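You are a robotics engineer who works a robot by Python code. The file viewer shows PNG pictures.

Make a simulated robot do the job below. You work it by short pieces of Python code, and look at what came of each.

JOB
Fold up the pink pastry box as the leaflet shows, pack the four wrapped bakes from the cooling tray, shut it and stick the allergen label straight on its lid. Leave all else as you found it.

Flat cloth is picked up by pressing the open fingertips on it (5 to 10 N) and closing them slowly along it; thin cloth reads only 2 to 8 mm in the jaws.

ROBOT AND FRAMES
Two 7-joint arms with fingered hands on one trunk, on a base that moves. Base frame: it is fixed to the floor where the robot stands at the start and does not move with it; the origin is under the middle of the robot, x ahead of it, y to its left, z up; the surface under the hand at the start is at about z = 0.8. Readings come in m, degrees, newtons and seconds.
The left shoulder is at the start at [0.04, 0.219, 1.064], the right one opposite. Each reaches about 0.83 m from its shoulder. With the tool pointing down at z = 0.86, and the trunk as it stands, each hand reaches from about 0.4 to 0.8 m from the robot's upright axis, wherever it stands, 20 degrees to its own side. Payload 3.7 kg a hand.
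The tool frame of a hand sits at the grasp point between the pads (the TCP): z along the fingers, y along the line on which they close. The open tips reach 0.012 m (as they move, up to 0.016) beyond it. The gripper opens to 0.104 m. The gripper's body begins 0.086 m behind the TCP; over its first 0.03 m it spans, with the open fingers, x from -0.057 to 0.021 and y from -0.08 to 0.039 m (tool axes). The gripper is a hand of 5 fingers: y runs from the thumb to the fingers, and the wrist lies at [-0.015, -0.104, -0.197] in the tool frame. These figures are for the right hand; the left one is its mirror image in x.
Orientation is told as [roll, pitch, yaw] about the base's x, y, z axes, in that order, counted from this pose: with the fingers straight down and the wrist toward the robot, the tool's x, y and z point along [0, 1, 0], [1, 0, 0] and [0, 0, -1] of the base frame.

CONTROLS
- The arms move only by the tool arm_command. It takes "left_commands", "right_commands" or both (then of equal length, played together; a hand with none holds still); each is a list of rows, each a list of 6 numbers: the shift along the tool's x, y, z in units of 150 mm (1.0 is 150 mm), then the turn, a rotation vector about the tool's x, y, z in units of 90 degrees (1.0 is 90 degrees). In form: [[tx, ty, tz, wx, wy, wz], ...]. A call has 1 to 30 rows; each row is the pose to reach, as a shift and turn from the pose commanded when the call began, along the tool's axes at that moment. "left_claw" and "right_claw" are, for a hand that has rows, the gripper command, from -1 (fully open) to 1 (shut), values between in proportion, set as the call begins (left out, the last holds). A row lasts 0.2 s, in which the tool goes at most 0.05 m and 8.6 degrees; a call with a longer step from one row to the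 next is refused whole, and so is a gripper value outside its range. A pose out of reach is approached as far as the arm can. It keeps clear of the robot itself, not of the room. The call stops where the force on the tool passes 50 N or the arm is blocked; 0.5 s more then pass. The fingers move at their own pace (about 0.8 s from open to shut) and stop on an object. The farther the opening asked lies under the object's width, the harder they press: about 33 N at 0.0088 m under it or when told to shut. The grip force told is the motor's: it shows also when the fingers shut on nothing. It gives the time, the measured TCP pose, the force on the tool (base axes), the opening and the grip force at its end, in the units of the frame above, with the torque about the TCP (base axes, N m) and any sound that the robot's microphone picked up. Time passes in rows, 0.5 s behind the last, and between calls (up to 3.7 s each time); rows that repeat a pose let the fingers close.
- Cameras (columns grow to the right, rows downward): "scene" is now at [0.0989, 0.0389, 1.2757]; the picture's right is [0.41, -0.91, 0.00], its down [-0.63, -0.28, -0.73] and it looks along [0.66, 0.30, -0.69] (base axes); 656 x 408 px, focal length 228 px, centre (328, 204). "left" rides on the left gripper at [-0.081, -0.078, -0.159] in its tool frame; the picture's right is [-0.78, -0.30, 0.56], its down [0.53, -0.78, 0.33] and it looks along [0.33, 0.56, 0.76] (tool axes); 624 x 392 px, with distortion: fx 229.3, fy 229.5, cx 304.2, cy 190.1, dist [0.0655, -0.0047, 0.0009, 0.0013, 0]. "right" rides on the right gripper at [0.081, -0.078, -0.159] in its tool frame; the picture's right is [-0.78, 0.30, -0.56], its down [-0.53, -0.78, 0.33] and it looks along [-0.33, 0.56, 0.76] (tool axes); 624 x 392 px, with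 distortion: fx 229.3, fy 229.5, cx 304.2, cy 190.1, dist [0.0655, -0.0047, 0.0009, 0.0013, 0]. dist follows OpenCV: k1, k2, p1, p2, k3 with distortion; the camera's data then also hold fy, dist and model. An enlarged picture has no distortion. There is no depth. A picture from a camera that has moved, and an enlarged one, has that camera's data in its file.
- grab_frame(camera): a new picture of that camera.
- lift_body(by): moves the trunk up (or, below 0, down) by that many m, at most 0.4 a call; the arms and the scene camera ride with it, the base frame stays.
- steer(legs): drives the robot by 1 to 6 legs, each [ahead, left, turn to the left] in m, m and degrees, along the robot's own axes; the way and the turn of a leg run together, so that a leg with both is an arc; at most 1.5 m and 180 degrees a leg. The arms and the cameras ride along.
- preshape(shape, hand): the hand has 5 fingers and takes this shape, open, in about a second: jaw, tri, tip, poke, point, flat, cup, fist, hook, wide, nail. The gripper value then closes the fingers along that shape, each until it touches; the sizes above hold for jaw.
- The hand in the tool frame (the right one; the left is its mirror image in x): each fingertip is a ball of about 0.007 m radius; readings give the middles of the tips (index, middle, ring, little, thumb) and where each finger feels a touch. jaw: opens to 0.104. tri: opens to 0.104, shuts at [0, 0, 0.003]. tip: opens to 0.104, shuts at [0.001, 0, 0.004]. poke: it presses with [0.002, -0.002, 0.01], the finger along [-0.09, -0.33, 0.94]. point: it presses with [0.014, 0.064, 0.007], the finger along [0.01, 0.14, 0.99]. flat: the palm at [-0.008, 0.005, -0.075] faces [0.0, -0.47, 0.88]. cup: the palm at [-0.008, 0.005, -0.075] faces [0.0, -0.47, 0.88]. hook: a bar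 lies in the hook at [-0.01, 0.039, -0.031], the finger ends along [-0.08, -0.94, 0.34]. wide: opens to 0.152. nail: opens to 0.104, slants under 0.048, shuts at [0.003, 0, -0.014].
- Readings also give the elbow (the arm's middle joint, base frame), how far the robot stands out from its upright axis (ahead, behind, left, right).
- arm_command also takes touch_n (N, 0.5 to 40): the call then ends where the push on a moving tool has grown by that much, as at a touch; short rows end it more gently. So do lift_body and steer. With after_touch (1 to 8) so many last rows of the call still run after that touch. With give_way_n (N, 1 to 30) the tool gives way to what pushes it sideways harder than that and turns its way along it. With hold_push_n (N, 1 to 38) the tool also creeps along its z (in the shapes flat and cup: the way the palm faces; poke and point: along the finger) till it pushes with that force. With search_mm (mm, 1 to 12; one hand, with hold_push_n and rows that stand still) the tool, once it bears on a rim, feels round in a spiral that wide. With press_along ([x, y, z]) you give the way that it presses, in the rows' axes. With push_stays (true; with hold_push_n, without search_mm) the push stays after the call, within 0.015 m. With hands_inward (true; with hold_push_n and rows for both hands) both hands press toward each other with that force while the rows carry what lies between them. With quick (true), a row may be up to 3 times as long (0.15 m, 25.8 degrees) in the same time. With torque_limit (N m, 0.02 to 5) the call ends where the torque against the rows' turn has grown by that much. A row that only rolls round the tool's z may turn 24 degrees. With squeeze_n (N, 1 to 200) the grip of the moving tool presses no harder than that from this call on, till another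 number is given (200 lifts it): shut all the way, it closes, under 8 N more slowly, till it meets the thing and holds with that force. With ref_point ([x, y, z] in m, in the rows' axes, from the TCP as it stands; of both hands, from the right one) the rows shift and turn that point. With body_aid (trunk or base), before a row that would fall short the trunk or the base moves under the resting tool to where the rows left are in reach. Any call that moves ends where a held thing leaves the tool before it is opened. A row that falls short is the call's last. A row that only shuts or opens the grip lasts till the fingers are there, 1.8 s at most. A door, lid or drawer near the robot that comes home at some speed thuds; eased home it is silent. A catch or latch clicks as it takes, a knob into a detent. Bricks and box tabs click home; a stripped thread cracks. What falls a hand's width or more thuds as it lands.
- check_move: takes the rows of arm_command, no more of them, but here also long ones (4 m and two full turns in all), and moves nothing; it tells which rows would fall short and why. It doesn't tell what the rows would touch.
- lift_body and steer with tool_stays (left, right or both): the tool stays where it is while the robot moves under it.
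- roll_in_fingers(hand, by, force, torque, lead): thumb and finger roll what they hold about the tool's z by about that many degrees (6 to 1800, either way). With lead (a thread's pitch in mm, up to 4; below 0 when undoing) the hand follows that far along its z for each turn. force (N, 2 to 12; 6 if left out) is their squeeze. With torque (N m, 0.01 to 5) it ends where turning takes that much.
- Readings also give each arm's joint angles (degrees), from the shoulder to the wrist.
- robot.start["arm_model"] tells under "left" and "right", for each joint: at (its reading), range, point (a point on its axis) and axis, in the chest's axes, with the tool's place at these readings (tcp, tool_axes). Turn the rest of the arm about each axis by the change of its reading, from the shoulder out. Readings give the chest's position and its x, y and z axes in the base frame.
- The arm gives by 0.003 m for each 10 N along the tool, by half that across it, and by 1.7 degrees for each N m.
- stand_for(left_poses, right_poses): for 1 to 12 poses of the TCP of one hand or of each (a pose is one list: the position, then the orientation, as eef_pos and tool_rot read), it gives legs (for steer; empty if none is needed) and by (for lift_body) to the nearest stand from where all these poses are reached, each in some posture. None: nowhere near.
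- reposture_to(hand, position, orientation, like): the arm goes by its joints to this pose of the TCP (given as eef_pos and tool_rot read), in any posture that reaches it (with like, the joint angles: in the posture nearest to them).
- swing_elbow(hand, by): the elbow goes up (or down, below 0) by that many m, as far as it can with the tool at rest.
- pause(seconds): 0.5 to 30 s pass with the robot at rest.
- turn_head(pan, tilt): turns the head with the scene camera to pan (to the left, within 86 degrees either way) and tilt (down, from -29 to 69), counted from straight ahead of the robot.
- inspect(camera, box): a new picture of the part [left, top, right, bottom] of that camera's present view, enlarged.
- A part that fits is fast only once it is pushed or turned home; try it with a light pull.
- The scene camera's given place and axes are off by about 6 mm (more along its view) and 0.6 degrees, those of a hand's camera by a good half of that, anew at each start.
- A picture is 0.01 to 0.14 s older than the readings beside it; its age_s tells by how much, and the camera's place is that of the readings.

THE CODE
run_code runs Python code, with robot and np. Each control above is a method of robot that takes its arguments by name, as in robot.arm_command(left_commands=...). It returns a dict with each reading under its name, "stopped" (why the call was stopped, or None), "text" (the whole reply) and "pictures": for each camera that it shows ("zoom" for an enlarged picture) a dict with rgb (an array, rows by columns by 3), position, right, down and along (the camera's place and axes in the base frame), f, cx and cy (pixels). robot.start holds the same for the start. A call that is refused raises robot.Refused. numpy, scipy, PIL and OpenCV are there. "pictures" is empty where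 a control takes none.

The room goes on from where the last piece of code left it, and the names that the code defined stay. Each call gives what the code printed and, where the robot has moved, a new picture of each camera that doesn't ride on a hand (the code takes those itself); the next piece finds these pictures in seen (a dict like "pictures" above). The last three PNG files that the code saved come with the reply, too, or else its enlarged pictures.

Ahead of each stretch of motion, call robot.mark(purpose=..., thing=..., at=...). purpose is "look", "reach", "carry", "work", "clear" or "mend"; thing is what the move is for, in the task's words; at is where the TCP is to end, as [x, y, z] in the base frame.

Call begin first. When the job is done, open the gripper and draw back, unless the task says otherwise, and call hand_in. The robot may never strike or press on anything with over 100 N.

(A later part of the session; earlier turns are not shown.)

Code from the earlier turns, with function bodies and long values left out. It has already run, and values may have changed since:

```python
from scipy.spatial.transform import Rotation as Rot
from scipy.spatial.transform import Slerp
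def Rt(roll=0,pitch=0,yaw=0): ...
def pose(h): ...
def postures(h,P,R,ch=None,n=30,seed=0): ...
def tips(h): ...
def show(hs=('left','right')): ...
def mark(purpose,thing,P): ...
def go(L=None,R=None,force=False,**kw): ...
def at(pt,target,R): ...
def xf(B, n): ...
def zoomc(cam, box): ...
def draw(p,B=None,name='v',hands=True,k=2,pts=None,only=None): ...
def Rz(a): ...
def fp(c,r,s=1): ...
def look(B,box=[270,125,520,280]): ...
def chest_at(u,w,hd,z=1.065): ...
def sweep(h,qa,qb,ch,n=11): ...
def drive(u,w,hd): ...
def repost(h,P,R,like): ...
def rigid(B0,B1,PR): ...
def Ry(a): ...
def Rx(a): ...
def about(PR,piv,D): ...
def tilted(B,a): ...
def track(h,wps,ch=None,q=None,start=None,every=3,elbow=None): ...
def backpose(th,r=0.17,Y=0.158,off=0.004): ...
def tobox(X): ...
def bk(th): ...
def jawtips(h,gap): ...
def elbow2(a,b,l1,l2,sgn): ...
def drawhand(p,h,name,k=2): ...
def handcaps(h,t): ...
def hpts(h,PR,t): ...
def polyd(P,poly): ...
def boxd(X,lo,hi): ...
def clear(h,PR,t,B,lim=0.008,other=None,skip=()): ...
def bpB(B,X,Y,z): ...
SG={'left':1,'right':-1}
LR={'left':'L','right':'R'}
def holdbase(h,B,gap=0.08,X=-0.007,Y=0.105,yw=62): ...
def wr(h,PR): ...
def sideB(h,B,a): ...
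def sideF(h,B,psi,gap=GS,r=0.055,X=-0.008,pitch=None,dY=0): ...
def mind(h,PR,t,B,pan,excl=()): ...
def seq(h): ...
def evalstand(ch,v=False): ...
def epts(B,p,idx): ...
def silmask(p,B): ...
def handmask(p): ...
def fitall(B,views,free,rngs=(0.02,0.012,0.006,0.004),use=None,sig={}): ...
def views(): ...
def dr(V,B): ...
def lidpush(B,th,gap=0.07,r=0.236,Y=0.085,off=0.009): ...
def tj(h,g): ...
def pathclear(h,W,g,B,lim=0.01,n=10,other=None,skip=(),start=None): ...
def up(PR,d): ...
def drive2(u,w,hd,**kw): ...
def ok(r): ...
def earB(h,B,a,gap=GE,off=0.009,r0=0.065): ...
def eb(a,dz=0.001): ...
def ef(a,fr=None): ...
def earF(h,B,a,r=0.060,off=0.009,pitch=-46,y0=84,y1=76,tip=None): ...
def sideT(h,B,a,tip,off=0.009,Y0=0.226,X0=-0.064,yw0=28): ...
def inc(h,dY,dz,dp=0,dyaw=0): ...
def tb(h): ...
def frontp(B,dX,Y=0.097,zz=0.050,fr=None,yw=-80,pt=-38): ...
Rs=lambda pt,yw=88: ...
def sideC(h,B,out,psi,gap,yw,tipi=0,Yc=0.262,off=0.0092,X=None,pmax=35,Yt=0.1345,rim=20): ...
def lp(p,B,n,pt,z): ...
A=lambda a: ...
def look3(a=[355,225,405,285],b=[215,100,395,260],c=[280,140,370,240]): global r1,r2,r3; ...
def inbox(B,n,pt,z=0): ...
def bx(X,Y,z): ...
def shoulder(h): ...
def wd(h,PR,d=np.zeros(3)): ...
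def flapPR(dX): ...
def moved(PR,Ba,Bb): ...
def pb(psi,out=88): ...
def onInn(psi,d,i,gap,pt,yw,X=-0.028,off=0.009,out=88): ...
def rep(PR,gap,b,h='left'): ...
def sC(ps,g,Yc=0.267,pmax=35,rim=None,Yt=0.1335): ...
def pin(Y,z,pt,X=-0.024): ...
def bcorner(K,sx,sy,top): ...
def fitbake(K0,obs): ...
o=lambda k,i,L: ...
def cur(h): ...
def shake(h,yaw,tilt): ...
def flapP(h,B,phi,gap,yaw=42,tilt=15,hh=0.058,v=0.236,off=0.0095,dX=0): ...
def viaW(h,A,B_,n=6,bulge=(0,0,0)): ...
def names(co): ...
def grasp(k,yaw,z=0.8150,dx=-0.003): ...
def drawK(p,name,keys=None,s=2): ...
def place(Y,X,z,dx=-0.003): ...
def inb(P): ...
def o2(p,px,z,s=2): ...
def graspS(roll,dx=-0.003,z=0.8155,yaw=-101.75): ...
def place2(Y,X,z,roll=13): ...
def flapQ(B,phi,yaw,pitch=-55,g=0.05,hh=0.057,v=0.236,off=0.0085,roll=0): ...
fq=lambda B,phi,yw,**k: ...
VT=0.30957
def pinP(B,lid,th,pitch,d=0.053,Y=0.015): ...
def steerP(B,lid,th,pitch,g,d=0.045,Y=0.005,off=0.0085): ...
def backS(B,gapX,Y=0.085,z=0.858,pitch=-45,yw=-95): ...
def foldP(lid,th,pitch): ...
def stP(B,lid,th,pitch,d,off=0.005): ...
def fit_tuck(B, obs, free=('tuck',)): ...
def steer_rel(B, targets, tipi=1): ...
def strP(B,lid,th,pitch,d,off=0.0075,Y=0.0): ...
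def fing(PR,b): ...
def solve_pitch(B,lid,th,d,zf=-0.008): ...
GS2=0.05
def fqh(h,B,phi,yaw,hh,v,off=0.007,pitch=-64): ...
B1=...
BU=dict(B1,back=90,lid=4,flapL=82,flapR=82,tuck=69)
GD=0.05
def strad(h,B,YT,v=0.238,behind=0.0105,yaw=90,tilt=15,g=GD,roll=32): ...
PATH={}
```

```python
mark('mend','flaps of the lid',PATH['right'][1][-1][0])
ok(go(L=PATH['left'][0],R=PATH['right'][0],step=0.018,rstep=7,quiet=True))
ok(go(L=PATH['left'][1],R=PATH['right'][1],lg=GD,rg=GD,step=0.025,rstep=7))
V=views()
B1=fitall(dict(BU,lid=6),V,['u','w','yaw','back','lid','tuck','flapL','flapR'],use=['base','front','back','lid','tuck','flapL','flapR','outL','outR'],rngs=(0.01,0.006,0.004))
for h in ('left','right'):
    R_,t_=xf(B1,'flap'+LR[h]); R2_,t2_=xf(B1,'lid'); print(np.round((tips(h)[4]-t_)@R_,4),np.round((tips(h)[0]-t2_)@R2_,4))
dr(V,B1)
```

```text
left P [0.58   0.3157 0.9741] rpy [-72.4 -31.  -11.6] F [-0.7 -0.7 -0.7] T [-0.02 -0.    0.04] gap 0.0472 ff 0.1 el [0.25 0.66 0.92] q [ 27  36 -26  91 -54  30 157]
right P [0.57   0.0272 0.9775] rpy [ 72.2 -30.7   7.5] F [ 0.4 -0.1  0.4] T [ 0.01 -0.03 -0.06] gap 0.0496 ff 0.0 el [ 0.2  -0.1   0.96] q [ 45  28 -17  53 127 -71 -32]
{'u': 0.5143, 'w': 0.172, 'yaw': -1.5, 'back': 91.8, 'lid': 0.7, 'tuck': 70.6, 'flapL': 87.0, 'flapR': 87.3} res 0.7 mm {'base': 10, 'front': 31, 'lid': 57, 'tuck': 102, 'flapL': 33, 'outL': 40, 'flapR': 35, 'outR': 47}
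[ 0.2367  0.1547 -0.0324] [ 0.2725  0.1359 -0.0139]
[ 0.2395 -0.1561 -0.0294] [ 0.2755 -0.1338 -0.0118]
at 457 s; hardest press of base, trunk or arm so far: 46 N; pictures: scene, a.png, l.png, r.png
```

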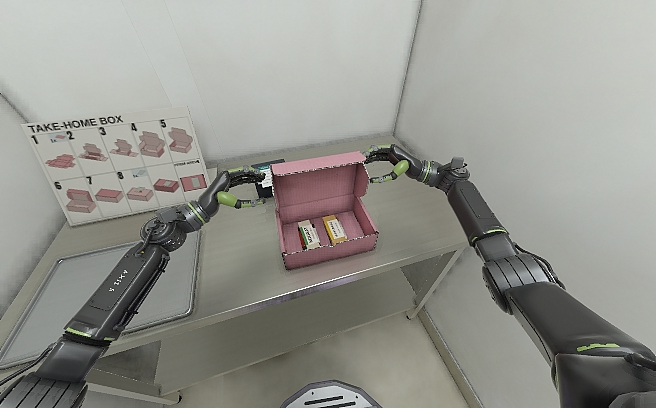

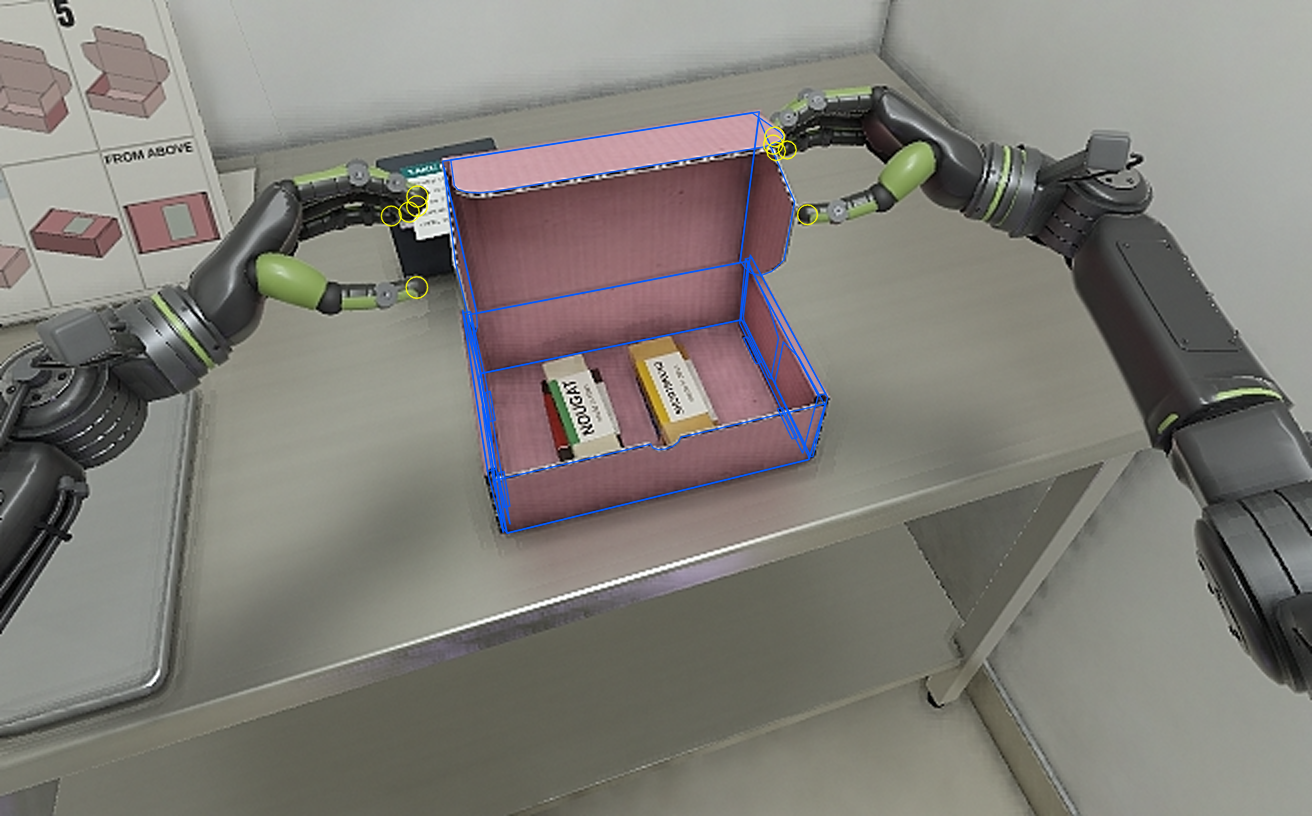

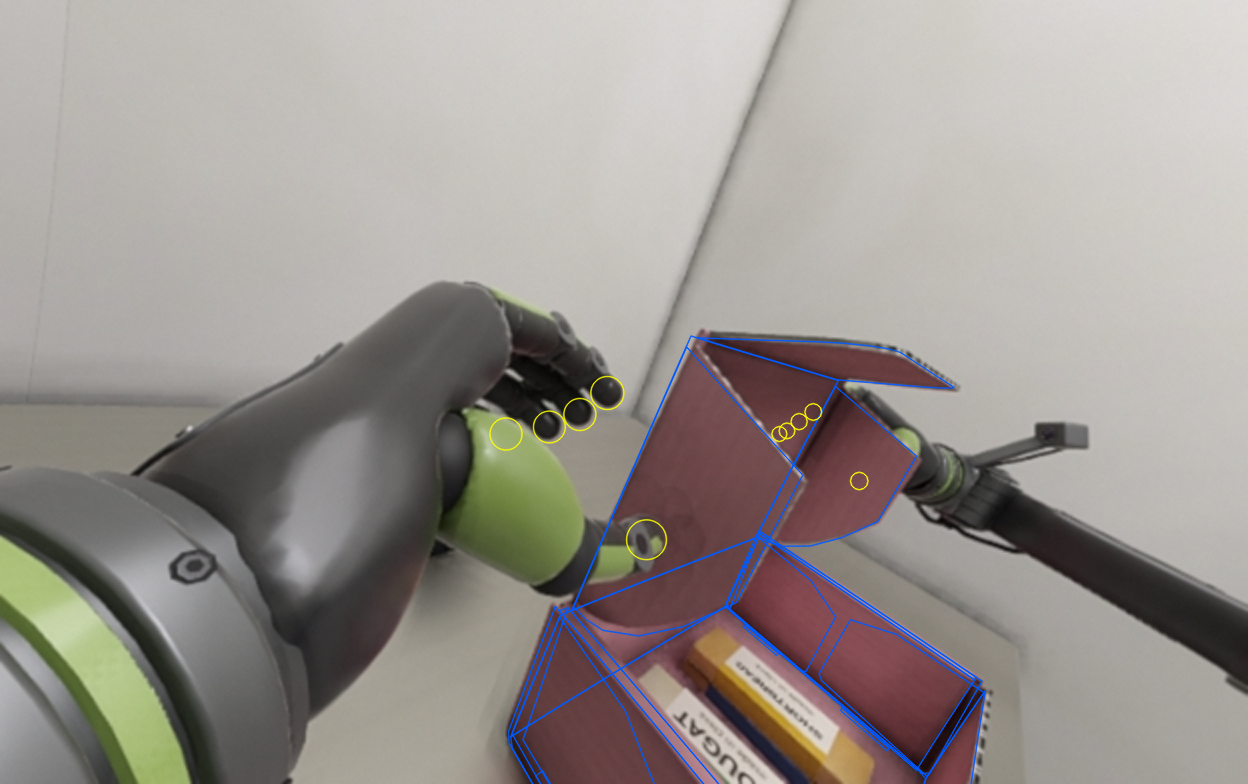

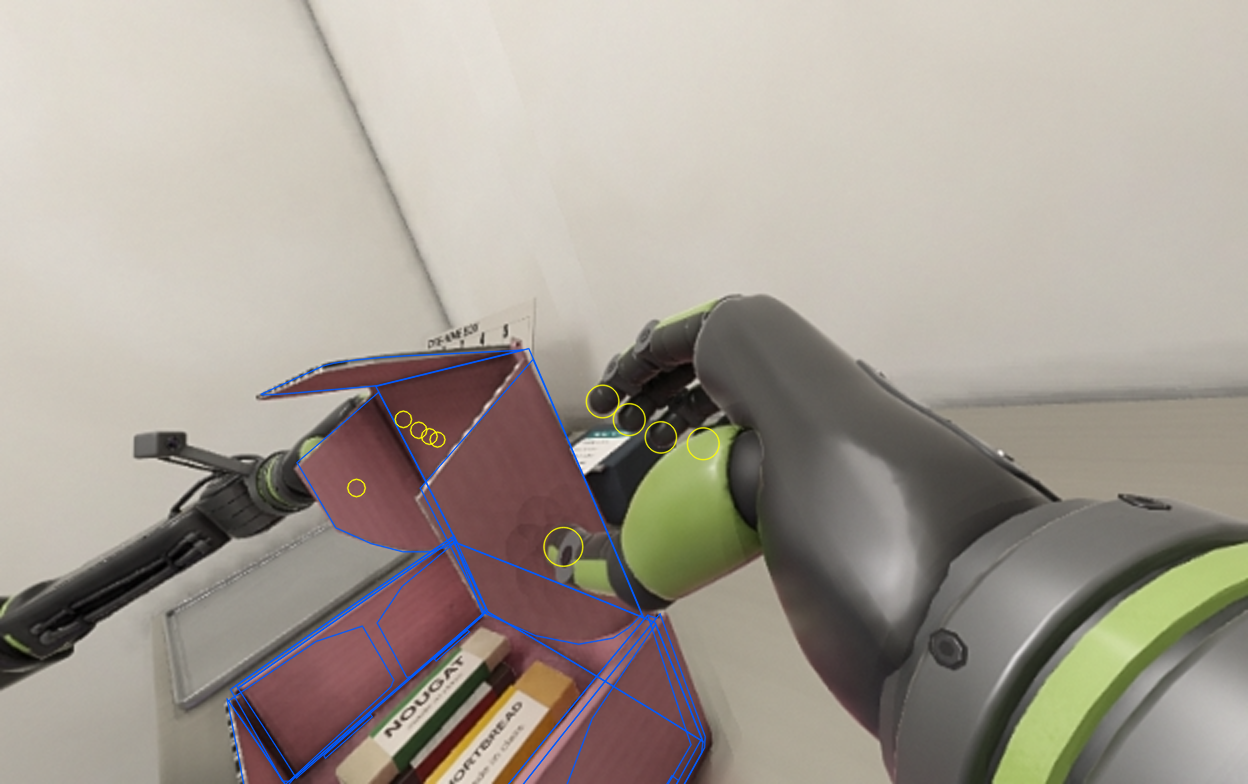

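```python
BU=dict(B1,back=90.5,lid=2.2,w=0.1724,yaw=-1.7)
SW={h:[strad(h,BU,0.128,behind=0.0115),strad(h,BU,0.11,behind=0.010),strad(h,BU,0.079,behind=0.0085)] for h in ('left','right')}
mark('work','flaps of the lid',SW['right'][-1][0])
ok(go(L=SW['left'],R=SW['right'],step=0.009))
V=views()
B1=fitall(dict(BU,flapL=133,flapR=133),V,['u','w','yaw','back','lid','tuck','flapL','flapR'],use=['base','front','back','lid','tuck','flapL','flapR','outL','outR'],rngs=(0.01,0.006,0.004))
for h in ('left','right'):
    R_,t_=xf(B1,'flap'+LR[h]); R2_,t2_=xf(B1,'lid'); print(np.round((tips(h)[4]-t_)@R_,4),np.round((tips(h)[0]-t2_)@R2_,4))
dr(V,B1)
```

```text
stopped: None {'left_touch': [None, None, None, None, [0.0014, -0.0294, 0.0069]], 'right_touch': [None, None, None, None, [-0.0018, -0.0291, 0.0077]]}
left P [0.5768 0.2451 0.9767] rpy [-72.9 -30.7 -10.8] F [0.1 2.8 0. ] T [ 0.04  0.04 -0.06] gap 0.0479 ff 0.2 el [0.28 0.65 0.92] q [ 35  33 -41  91 -52  17 156]
right P [0.5698 0.0933 0.9739] rpy [ 72.8 -30.8   7.4] F [-1.2 -1.4  0.3] T [-0.04  0.    0.07] gap 0.0504 ff 0.1 el [ 0.19 -0.08  0.94] q [ 40  26 -20  64 125 -61 -29]
{'u': 0.5139, 'w': 0.1719, 'yaw': -1.6, 'back': 88.6, 'lid': 2.7, 'tuck': 68.8, 'flapL': 133.2, 'flapR': 129.0} res 0.6 mm {'base': 8, 'front': 26, 'back': 3, 'lid': 43, 'tuck': 94, 'flapL': 19, 'outL': 33, 'flapR': 15, 'outR': 44}
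[ 0.2381  0.1725 -0.0068] [ 0.2754  0.0659 -0.0063]
[ 0.236  -0.1743 -0.0058] [ 0.2723 -0.0676 -0.0034]
at 459 s; hardest press of base, trunk or arm so far: 46 N; pictures: scene, a.png, l.png, r.png
```

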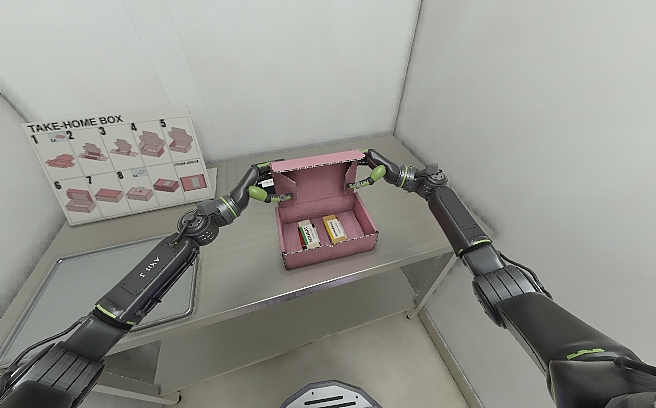

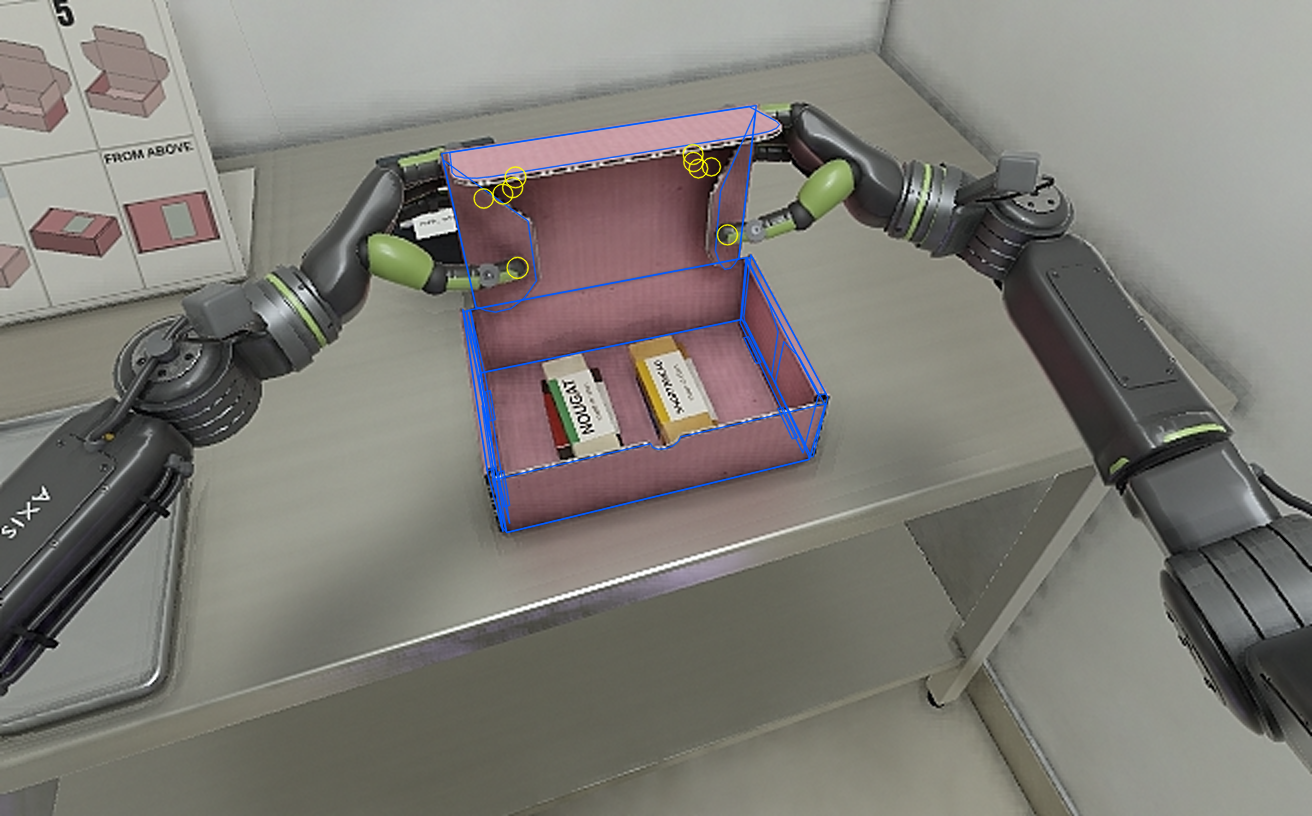

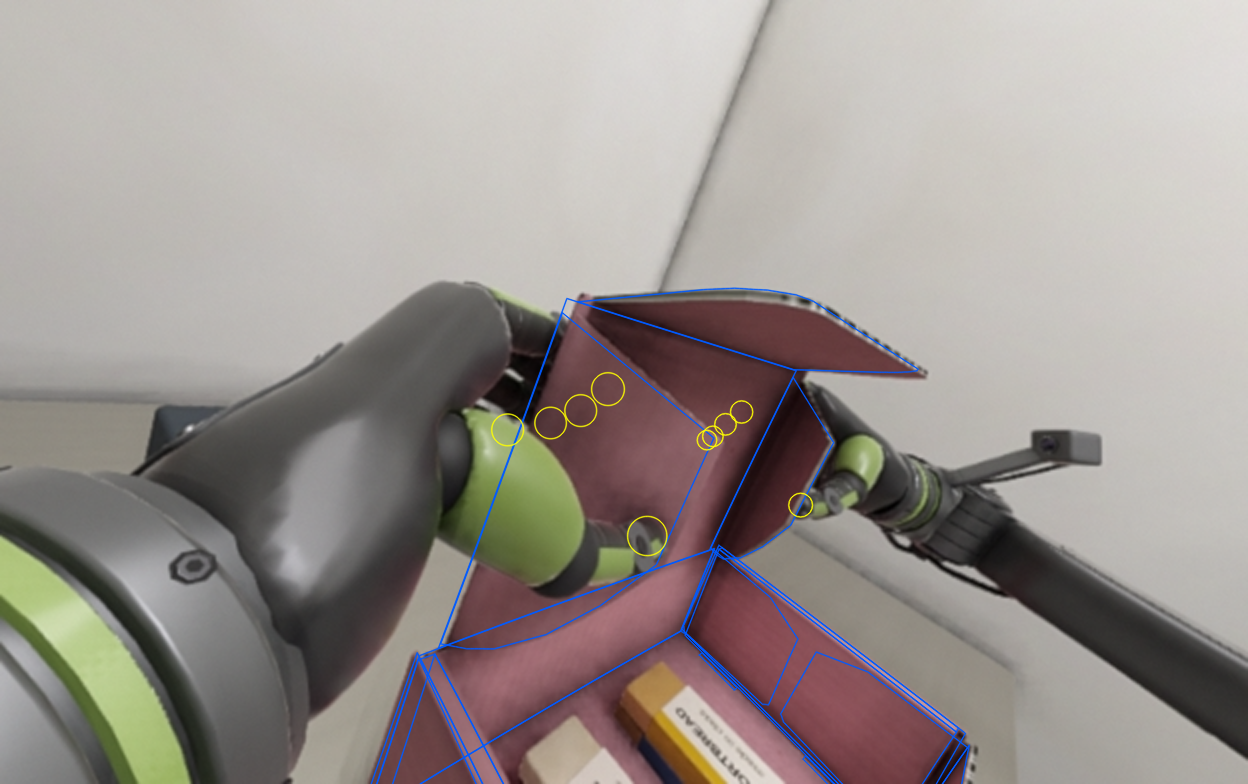

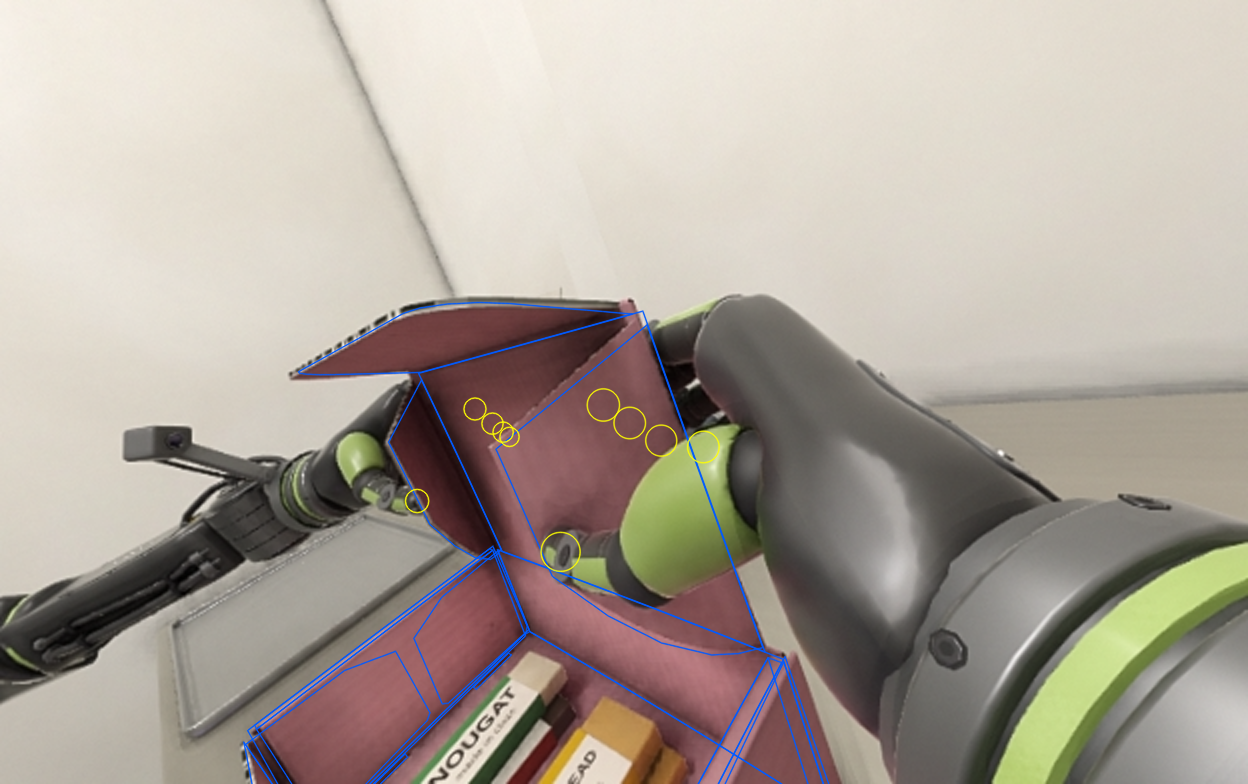

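```python
ok(go(R=[up(cur('right'),[0.0,0.004,0])],step=0.004,quiet=True))
OUT={h:[strad(h,BU,0.11,behind=0.011),strad(h,BU,0.142,behind=0.014)] for h in ('left','right')}
mark('clear','flaps of the lid',OUT['right'][-1][0])
ok(go(L=OUT['left'],R=OUT['right'],step=0.016))
V=views()
B1=fitall(dict(BU,flapL=90,flapR=90),V,['u','w','yaw','back','lid','tuck','flapL','flapR'],use=['base','front','back','lid','tuck','flapL','flapR','outL','outR'],rngs=(0.01,0.006,0.004))
dr(V,B1)
```

```text
stopped: None {'left_touch': [None, None, None, None, [0.001, -0.0287, 0.0072]], 'right_touch': [[0.0091, 0.0268, 0.0039], None, None, None, [-0.0008, -0.0281, 0.0068]]}
left P [0.5827 0.3114 0.9732] rpy [-72.4 -30.7 -10.5] F [ 0.3  0.2 -0.2] T [-0.01  0.    0.  ] gap 0.0498 ff 0.1 el [0.26 0.69 0.94] q [ 31  40 -35  91 -43  24 150]
right P [0.5717 0.0309 0.9749] rpy [ 72.8 -30.8   7.3] F [-0.2  0.6  0. ] T [0.   0.01 0.02] gap 0.0493 ff 0.1 el [ 0.2  -0.09  0.95] q [ 45  28 -17  53 127 -71 -32]
{'u': 0.5202, 'w': 0.1721, 'yaw': -2.5, 'back': 92.3, 'lid': -0.3, 'tuck': 71.6, 'flapL': 89.7, 'flapR': 96.8} res 0.7 mm {'base': 7, 'front': 31, 'lid': 57, 'tuck': 107, 'flapL': 25, 'outL': 32, 'flapR': 30, 'outR': 40}
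at 461 s; hardest press of base, trunk or arm so far: 46 N; pictures: scene, a.png, l.png, r.png
```

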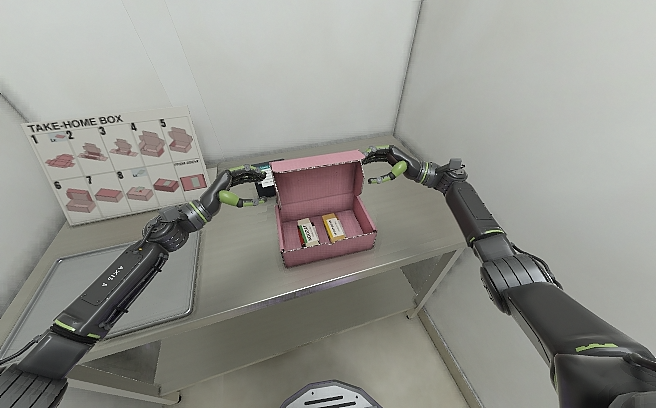

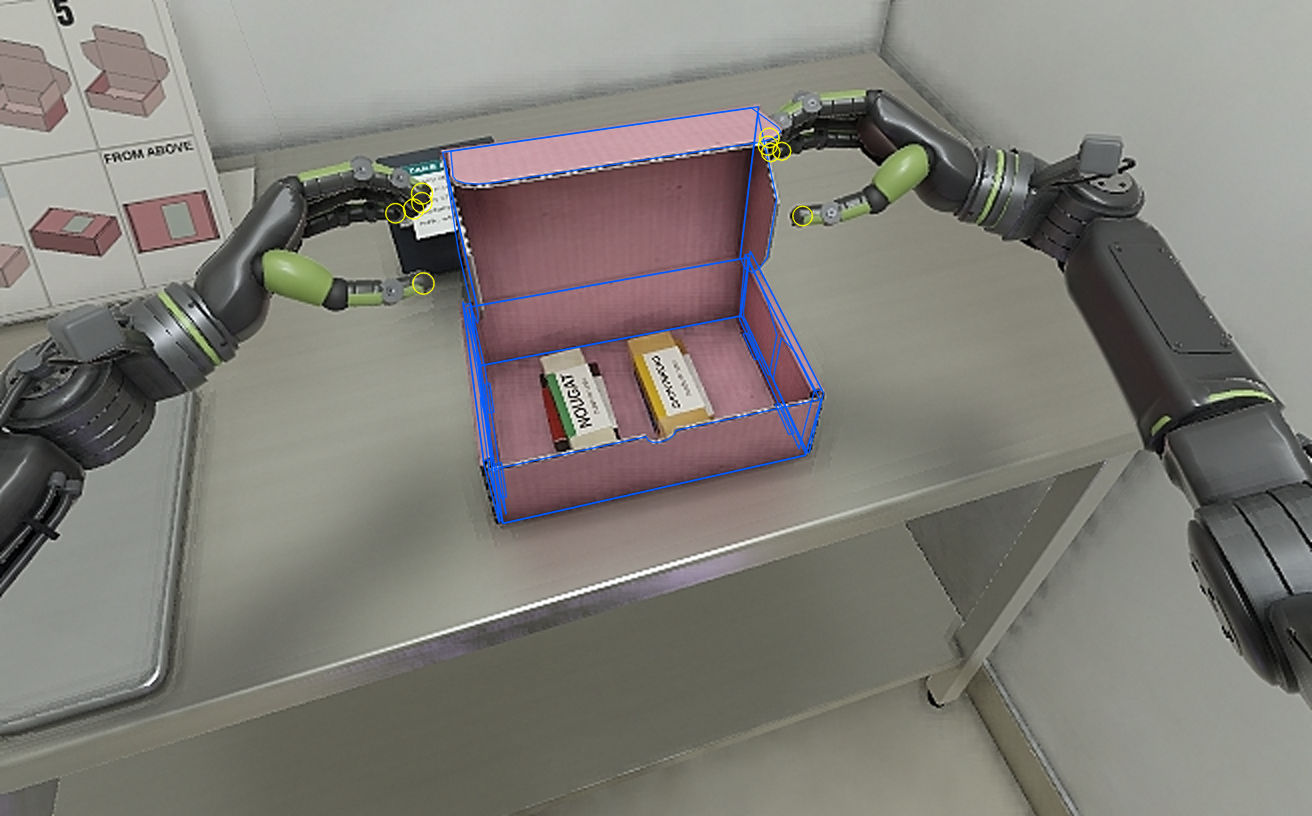

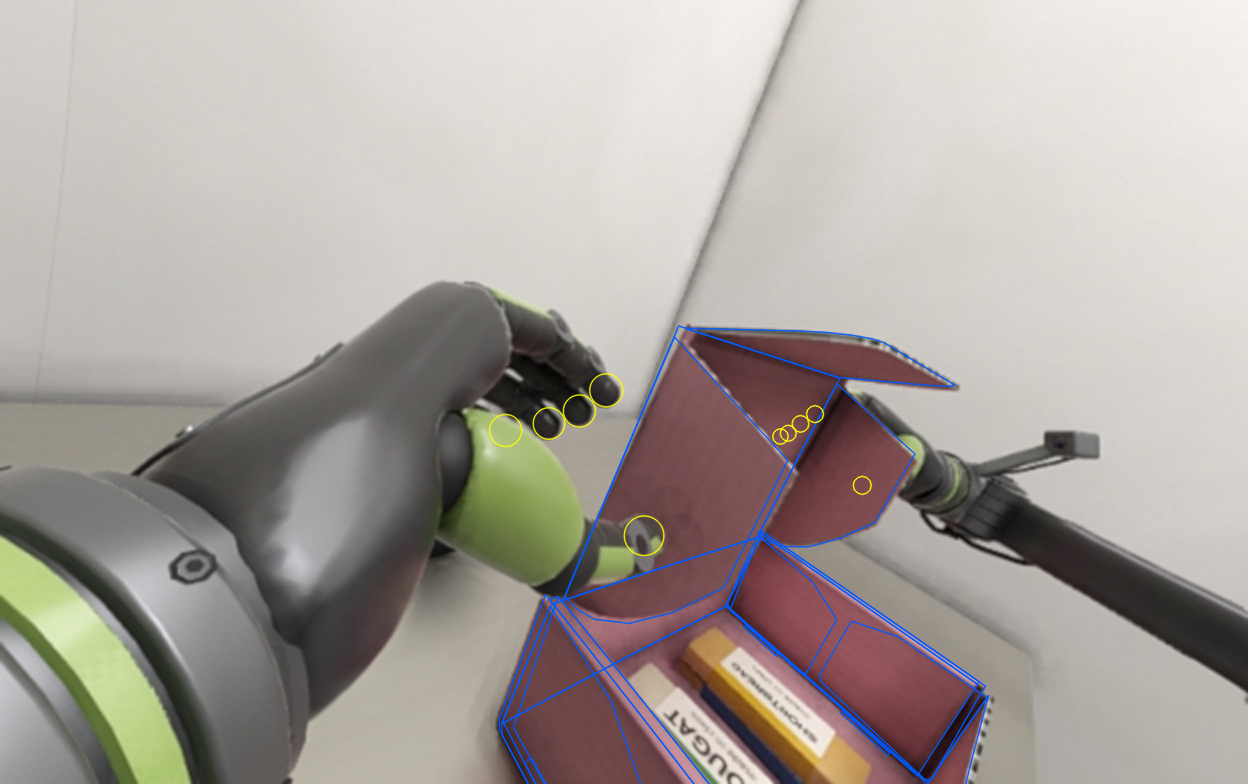

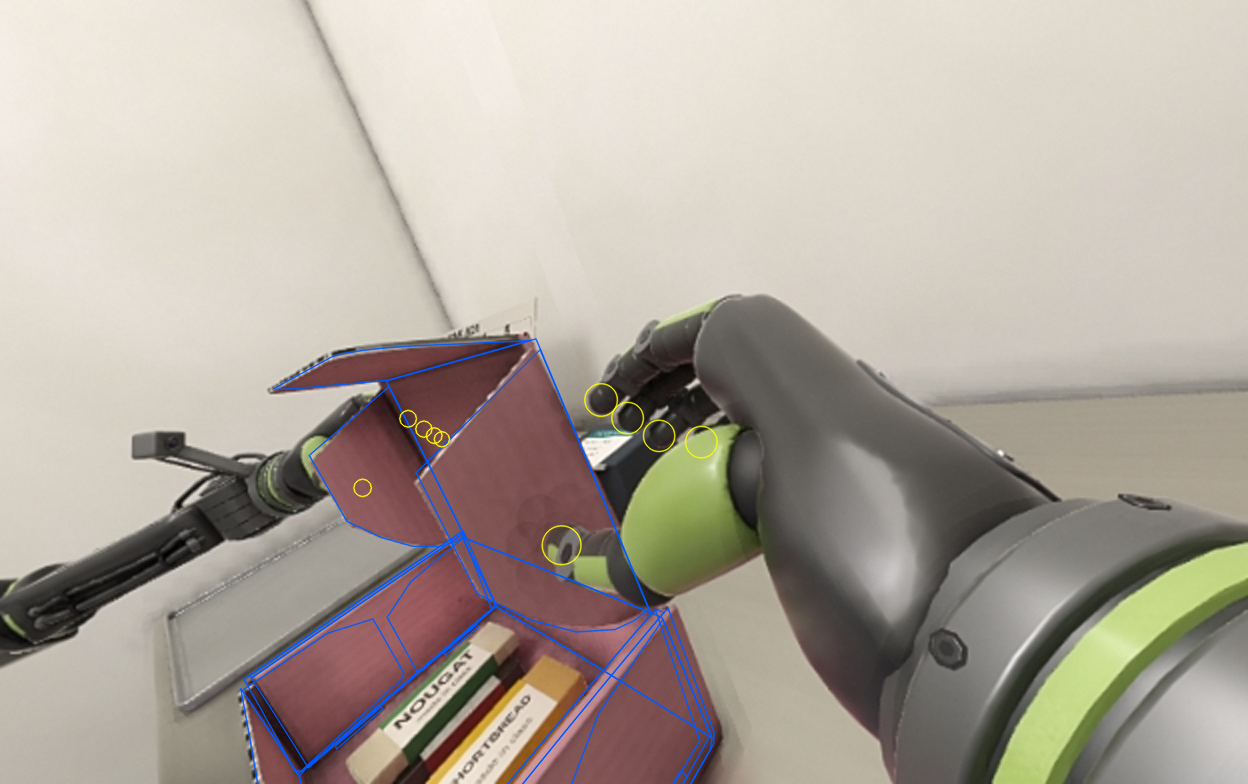

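```python
BX=dict(B1,back=90.5,lid=1.5,tuck=70,flapL=94,flapR=96)
Rb0=Rz(BX['yaw'])
def backS(B,gapX,Y=0.088,z=0.858,pitch=-38,yw=-91): return at(tj('left',0.004)[0],bpB(B,0.0795+0.002+0.007+gapX,Y,z),Rz(B['yaw'])@Rt(0,pitch,yw))
BS0=backS(BX,0.013); BS1=backS(BX,0.007)
print(np.round(BS0[0],3),wd('left',BS0),clear('left',BS0,tj('left',0.004),BX,lim=0.012),'|',clear('left',BS1,tj('left',0.004),dict(BX,lid=30),lim=0.012))
WL=[(np.array([0.612,0.345,0.925]),Slerp([0,1],Rot.from_matrix([cur('left')[1],BS0[1]]))(0.55).as_matrix()),up(BS0,[0.002,0.055,0.012]),BS0]
pathclear('left',WL,0.02,BX,lim=0.009,n=20)
tS=tj('right',GS2)
C0=strP(BX,1.5,70,-6,0.040)[0]; print(np.round(C0[0],3))
sl=Slerp([0,1],Rot.from_matrix([cur('right')[1],C0[1]]))
WR=[(np.array([0.57,0.005,1.04]),sl(0.3).as_matrix()),(np.array([0.575,0.04,1.10]),sl(0.6).as_matrix()),(np.array([0.588,0.12,1.10]),sl(0.88).as_matrix()),up(C0,[0,0,0.014])]
pathclear('right',WR,GS2,BX,lim=0.012,n=30)
SEQ=[(8,79,-4,0.039),(16,84,-2,0.038),(26,87,0,0.0365),(36,89,0,0.0355),(46,91,0,0.0345)]
S1=[strP(BX,*s,off=0.0065)[0] for s in SEQ]
print([round(solve_pitch(BX,l,th,d),1) for l,th,_,d in SEQ])
go(L=WL,check=True); go(R=WR+[C0]+S1,check=True)
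```

```text
[0.632 0.265 0.856] 0.606 index1/lid:8 index1/flapL:9 index2/lid:11 palm/lid:11 palm/flapL:11 | index2/back:6 index2/lid:6 thumb1/outL:10
l 18 [0.633 0.281 0.859] index1/lid:9 index1/flapL:9
l 19 [0.632 0.265 0.856] index1/lid:8 index1/flapL:9
[0.59  0.169 1.057]
r 0 [0.572 0.028 0.983] index2/lid:11 index2/flapR:12
r 29 [0.59  0.169 1.071] thumb2/tuck:12
[36.6, 28.4, 19.5, 10.4, 1.2]
11 every row is in reach
left fingertips at the last pose, as now bent (base frame): [[0.523, 0.414, 0.874], [0.538, 0.417, 0.873], [0.554, 0.422, 0.877], [0.568, 0.432, 0.888], [0.516, 0.465, 0.834]]
15 every row is in reach
right fingertips at the last pose, as now bent (base frame): [[0.448, 0.326, 0.961], [0.453, 0.31, 0.962], [0.457, 0.293, 0.966], [0.463, 0.279, 0.978], [0.387, 0.303, 0.962]]
at 461 s; hardest press of base, trunk or arm so far: 46 N; pictures: scene
```

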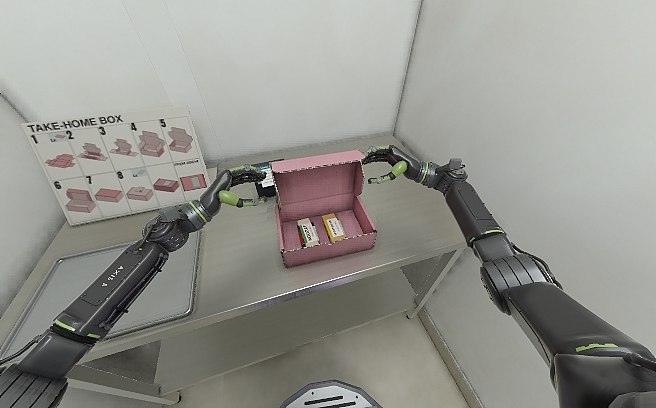

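```python
BS0=backS(BX,0.009); WL=[WL[0],up(BS0,[0.003,0.055,0.012]),BS0]
mark('reach','tuck of the lid',C0[0])
ok(go(L=WL,R=WR,lg=0.004,rg=GS2,step=0.03,rstep=7.5))
mark('work','lid of the box',S1[3][0])
ok(go(R=[C0]+S1[:4],step=0.012,rstep=4))
V=views()
B1=fitall(dict(BX,lid=35,tuck=89),V,['u','w','yaw','back','lid','flapL','flapR'],use=['base','front','back','lid','flapL','flapR','outL','outR'],rngs=(0.012,0.006,0.004))
B1=fitall(B1,V,['tuck'],use=['tuck'],rngs=(0.01,0.005))
R_,t_=xf(B1,'tuck'); print(np.round((tips('right')[4]-t_)@R_-[VT,0,0],4))
dr(V,B1)
```

```text
left P [0.6245 0.2651 0.8562] rpy [  0.1 -38.  -93.6] F [-0.4  0.2 -1. ] T [-0.01  0.01  0.02] gap 0.0041 ff 0.1 el [0.37 0.54 1.  ] q [ 60  15 -44  31 -59  75  86]
right P [0.5879 0.1722 1.0741] rpy [-0.2 -6.3 -2.4] F [-1.3 -0.3  0.1] T [-0.01 -0.01 -0.01] gap 0.0493 ff 0.0 el [ 0.3  -0.06  1.14] q [ 88  20 -66  88  51 -89  53]
stopped: None {'right_touch': [None, None, None, None, [-0.0024, -0.0288, 0.0079]]}
right P [0.5078 0.1691 0.9862] rpy [ 0.   0.1 -2.4] F [-1.2 -0.6  4.3] T [-0.01  0.12  0.  ] gap 0.0491 ff 0.1 el [ 0.27 -0.09  1.1 ] q [ 80  27 -70 107  51 -92  64]
{'u': 0.5253, 'w': 0.1722, 'yaw': -1.4, 'back': 87.0, 'lid': 46.7, 'flapL': 94.3, 'flapR': 97.7} res 0.6 mm {'base': 22, 'front': 54, 'lid': 65, 'flapL': 26, 'outL': 44, 'flapR': 7, 'outR': 13, 'back': 15}
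{'tuck': 82.1} res 1.6 mm {'tuck': 63}
[ 0.0262 -0.005  -0.0109]
at 467 s; hardest press of base, trunk or arm so far: 46 N; pictures: scene, a.png, l.png, r.png
```

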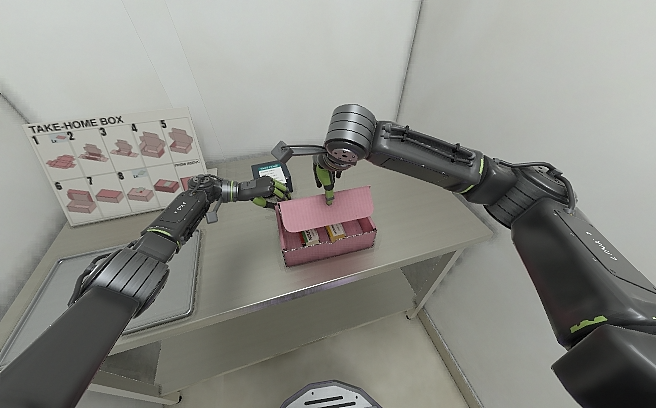

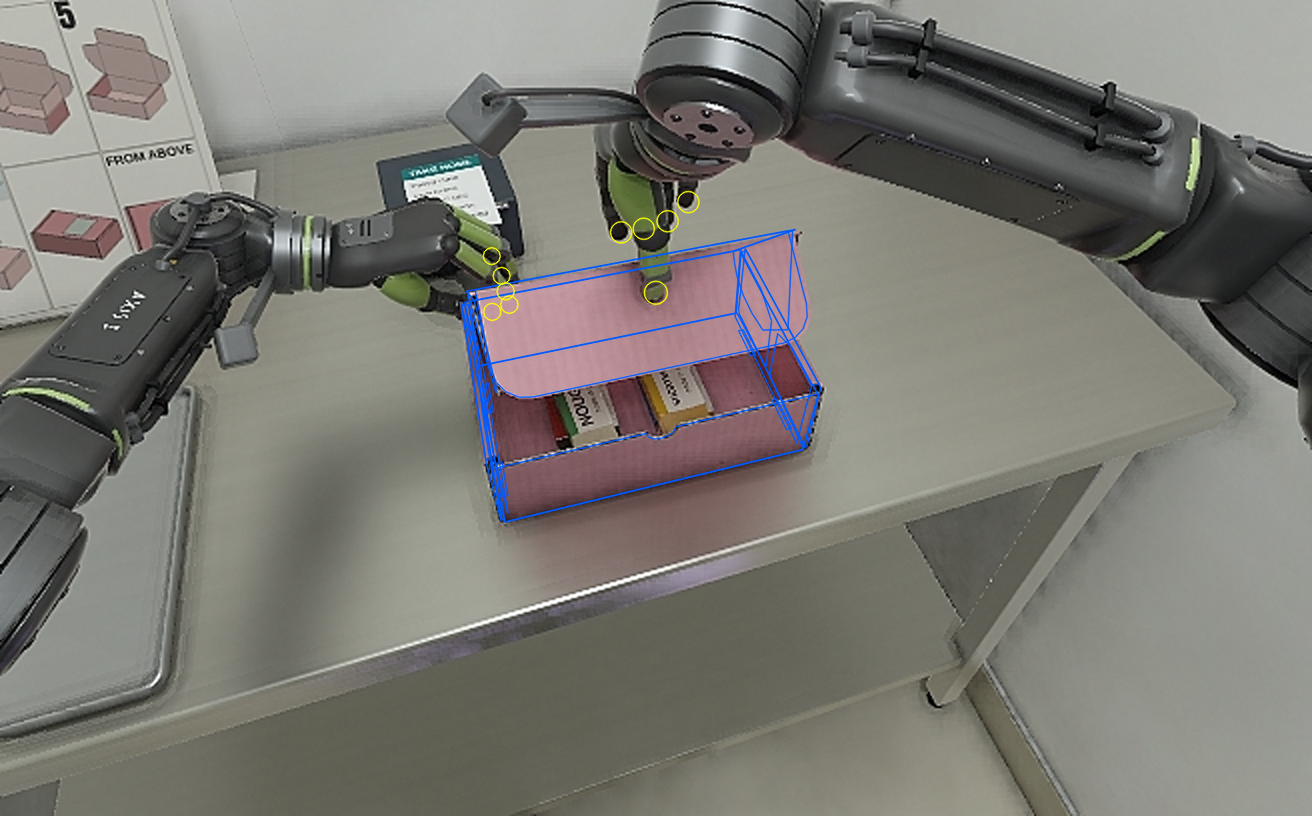

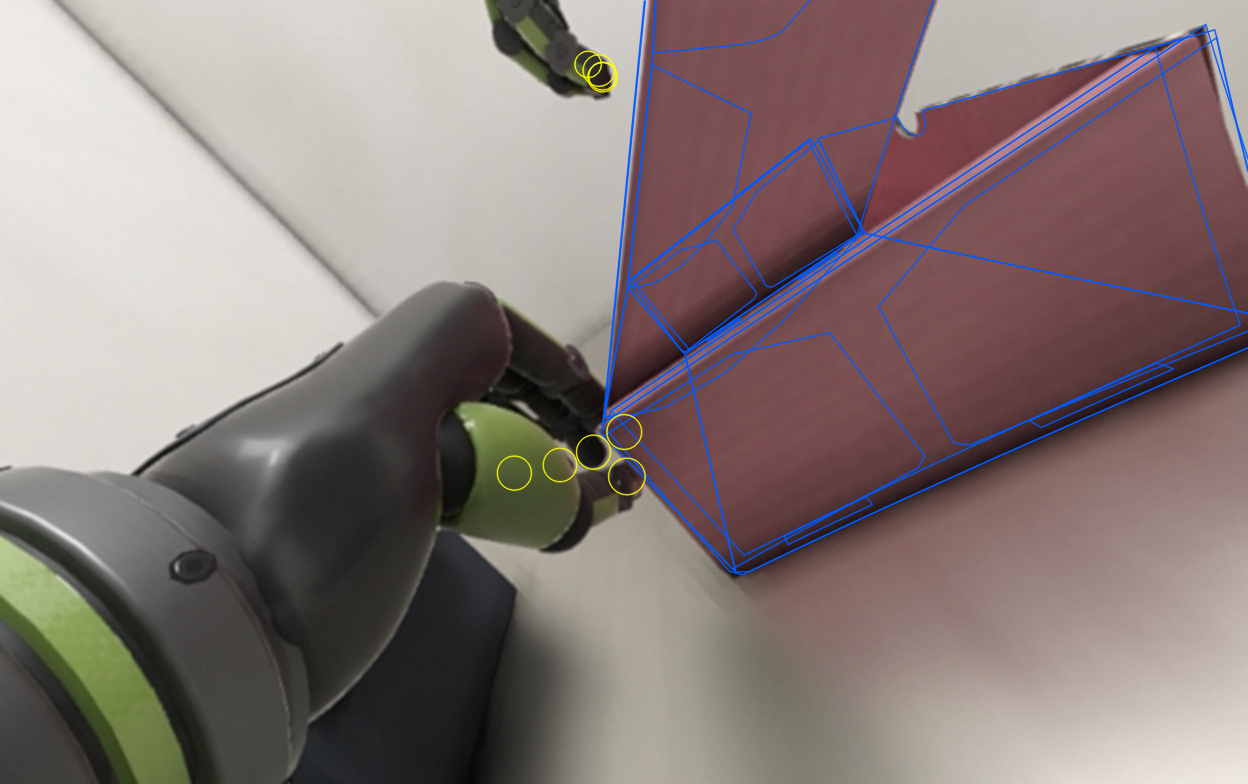

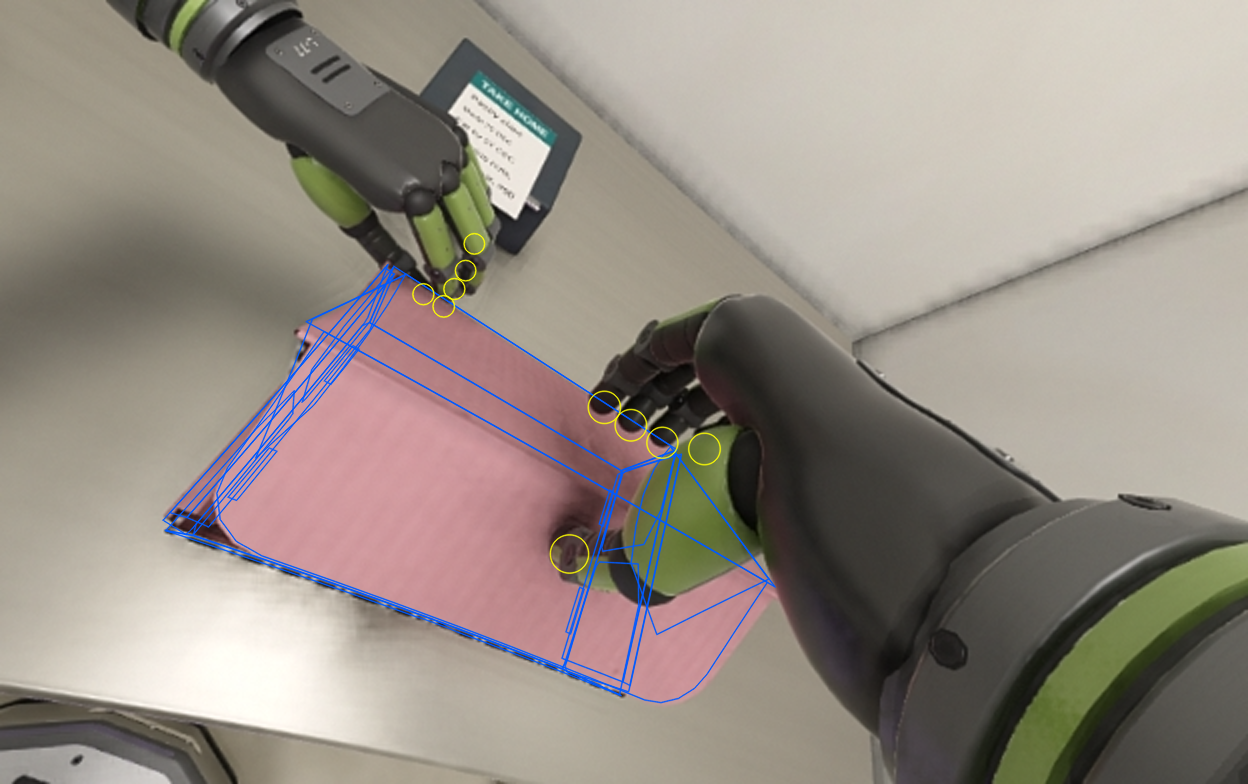

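```python
show(['left'])
B2=fitall(B1,V,['u','w','yaw','back','lid','tuck'],use=['base','front','back','lid','tuck','flapL','outL','outR'],rngs=(0.006,0.004,0.003))
Rb,tb_=xf(B2,'base'); print(inb(tips('left')))
R_,t_=xf(B2,'tuck'); print('thumb',np.round((tips('right')[4]-t_)@R_-[VT,0,0],4))
R_,t_=xf(B2,'lid'); print('fingers',np.round((tips('right')[:3]-t_)@R_-[VT,0,0],4))
print(clear('left',pose('left'),tj('left',0.004),B2,lim=0.01))
zc=zoomc('left',[260,140,400,290]); draw(zc,B2,'l')
zs=zoomc('scene',[235,150,395,290]); draw(zs,B2,'a')
```

```text
left P [0.6242 0.265  0.8564] rpy [  0.1 -38.  -93.6] F [ 1.3 -1.   0.2] T [-0.02  0.01  0.02] gap 0.0041 ff 0.1 el [0.37 0.53 1.  ] q [ 60  15 -44  31 -59  76  85]
{'u': 0.5253, 'w': 0.1717, 'yaw': -1.4, 'back': 87.0, 'lid': 46.8, 'tuck': 82.7} res 0.5 mm {'base': 24, 'front': 52, 'lid': 65, 'tuck': 56, 'flapL': 22, 'outL': 32, 'outR': 17, 'back': 13}
[[0.0905 0.0856 0.0571]
 [0.1072 0.0863 0.0574]
 [0.1232 0.087  0.0613]
 [0.1394 0.092  0.0719]
 [0.0964 0.1009 0.0466]]
thumb [ 0.0256 -0.0046 -0.0112]
fingers [[-0.0307  0.0024 -0.0227]
 [-0.0305 -0.0138 -0.0224]
 [-0.0272 -0.0311 -0.0243]]
index2/back:-3 index2/lid:-3 thumb1/back:4 thumb1/earBL:4 thumb2/back:6 thumb2/earBL:6 thumb1/outL:6
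at 467 s; hardest press of base, trunk or arm so far: 46 N; pictures: l.png, a.png
```

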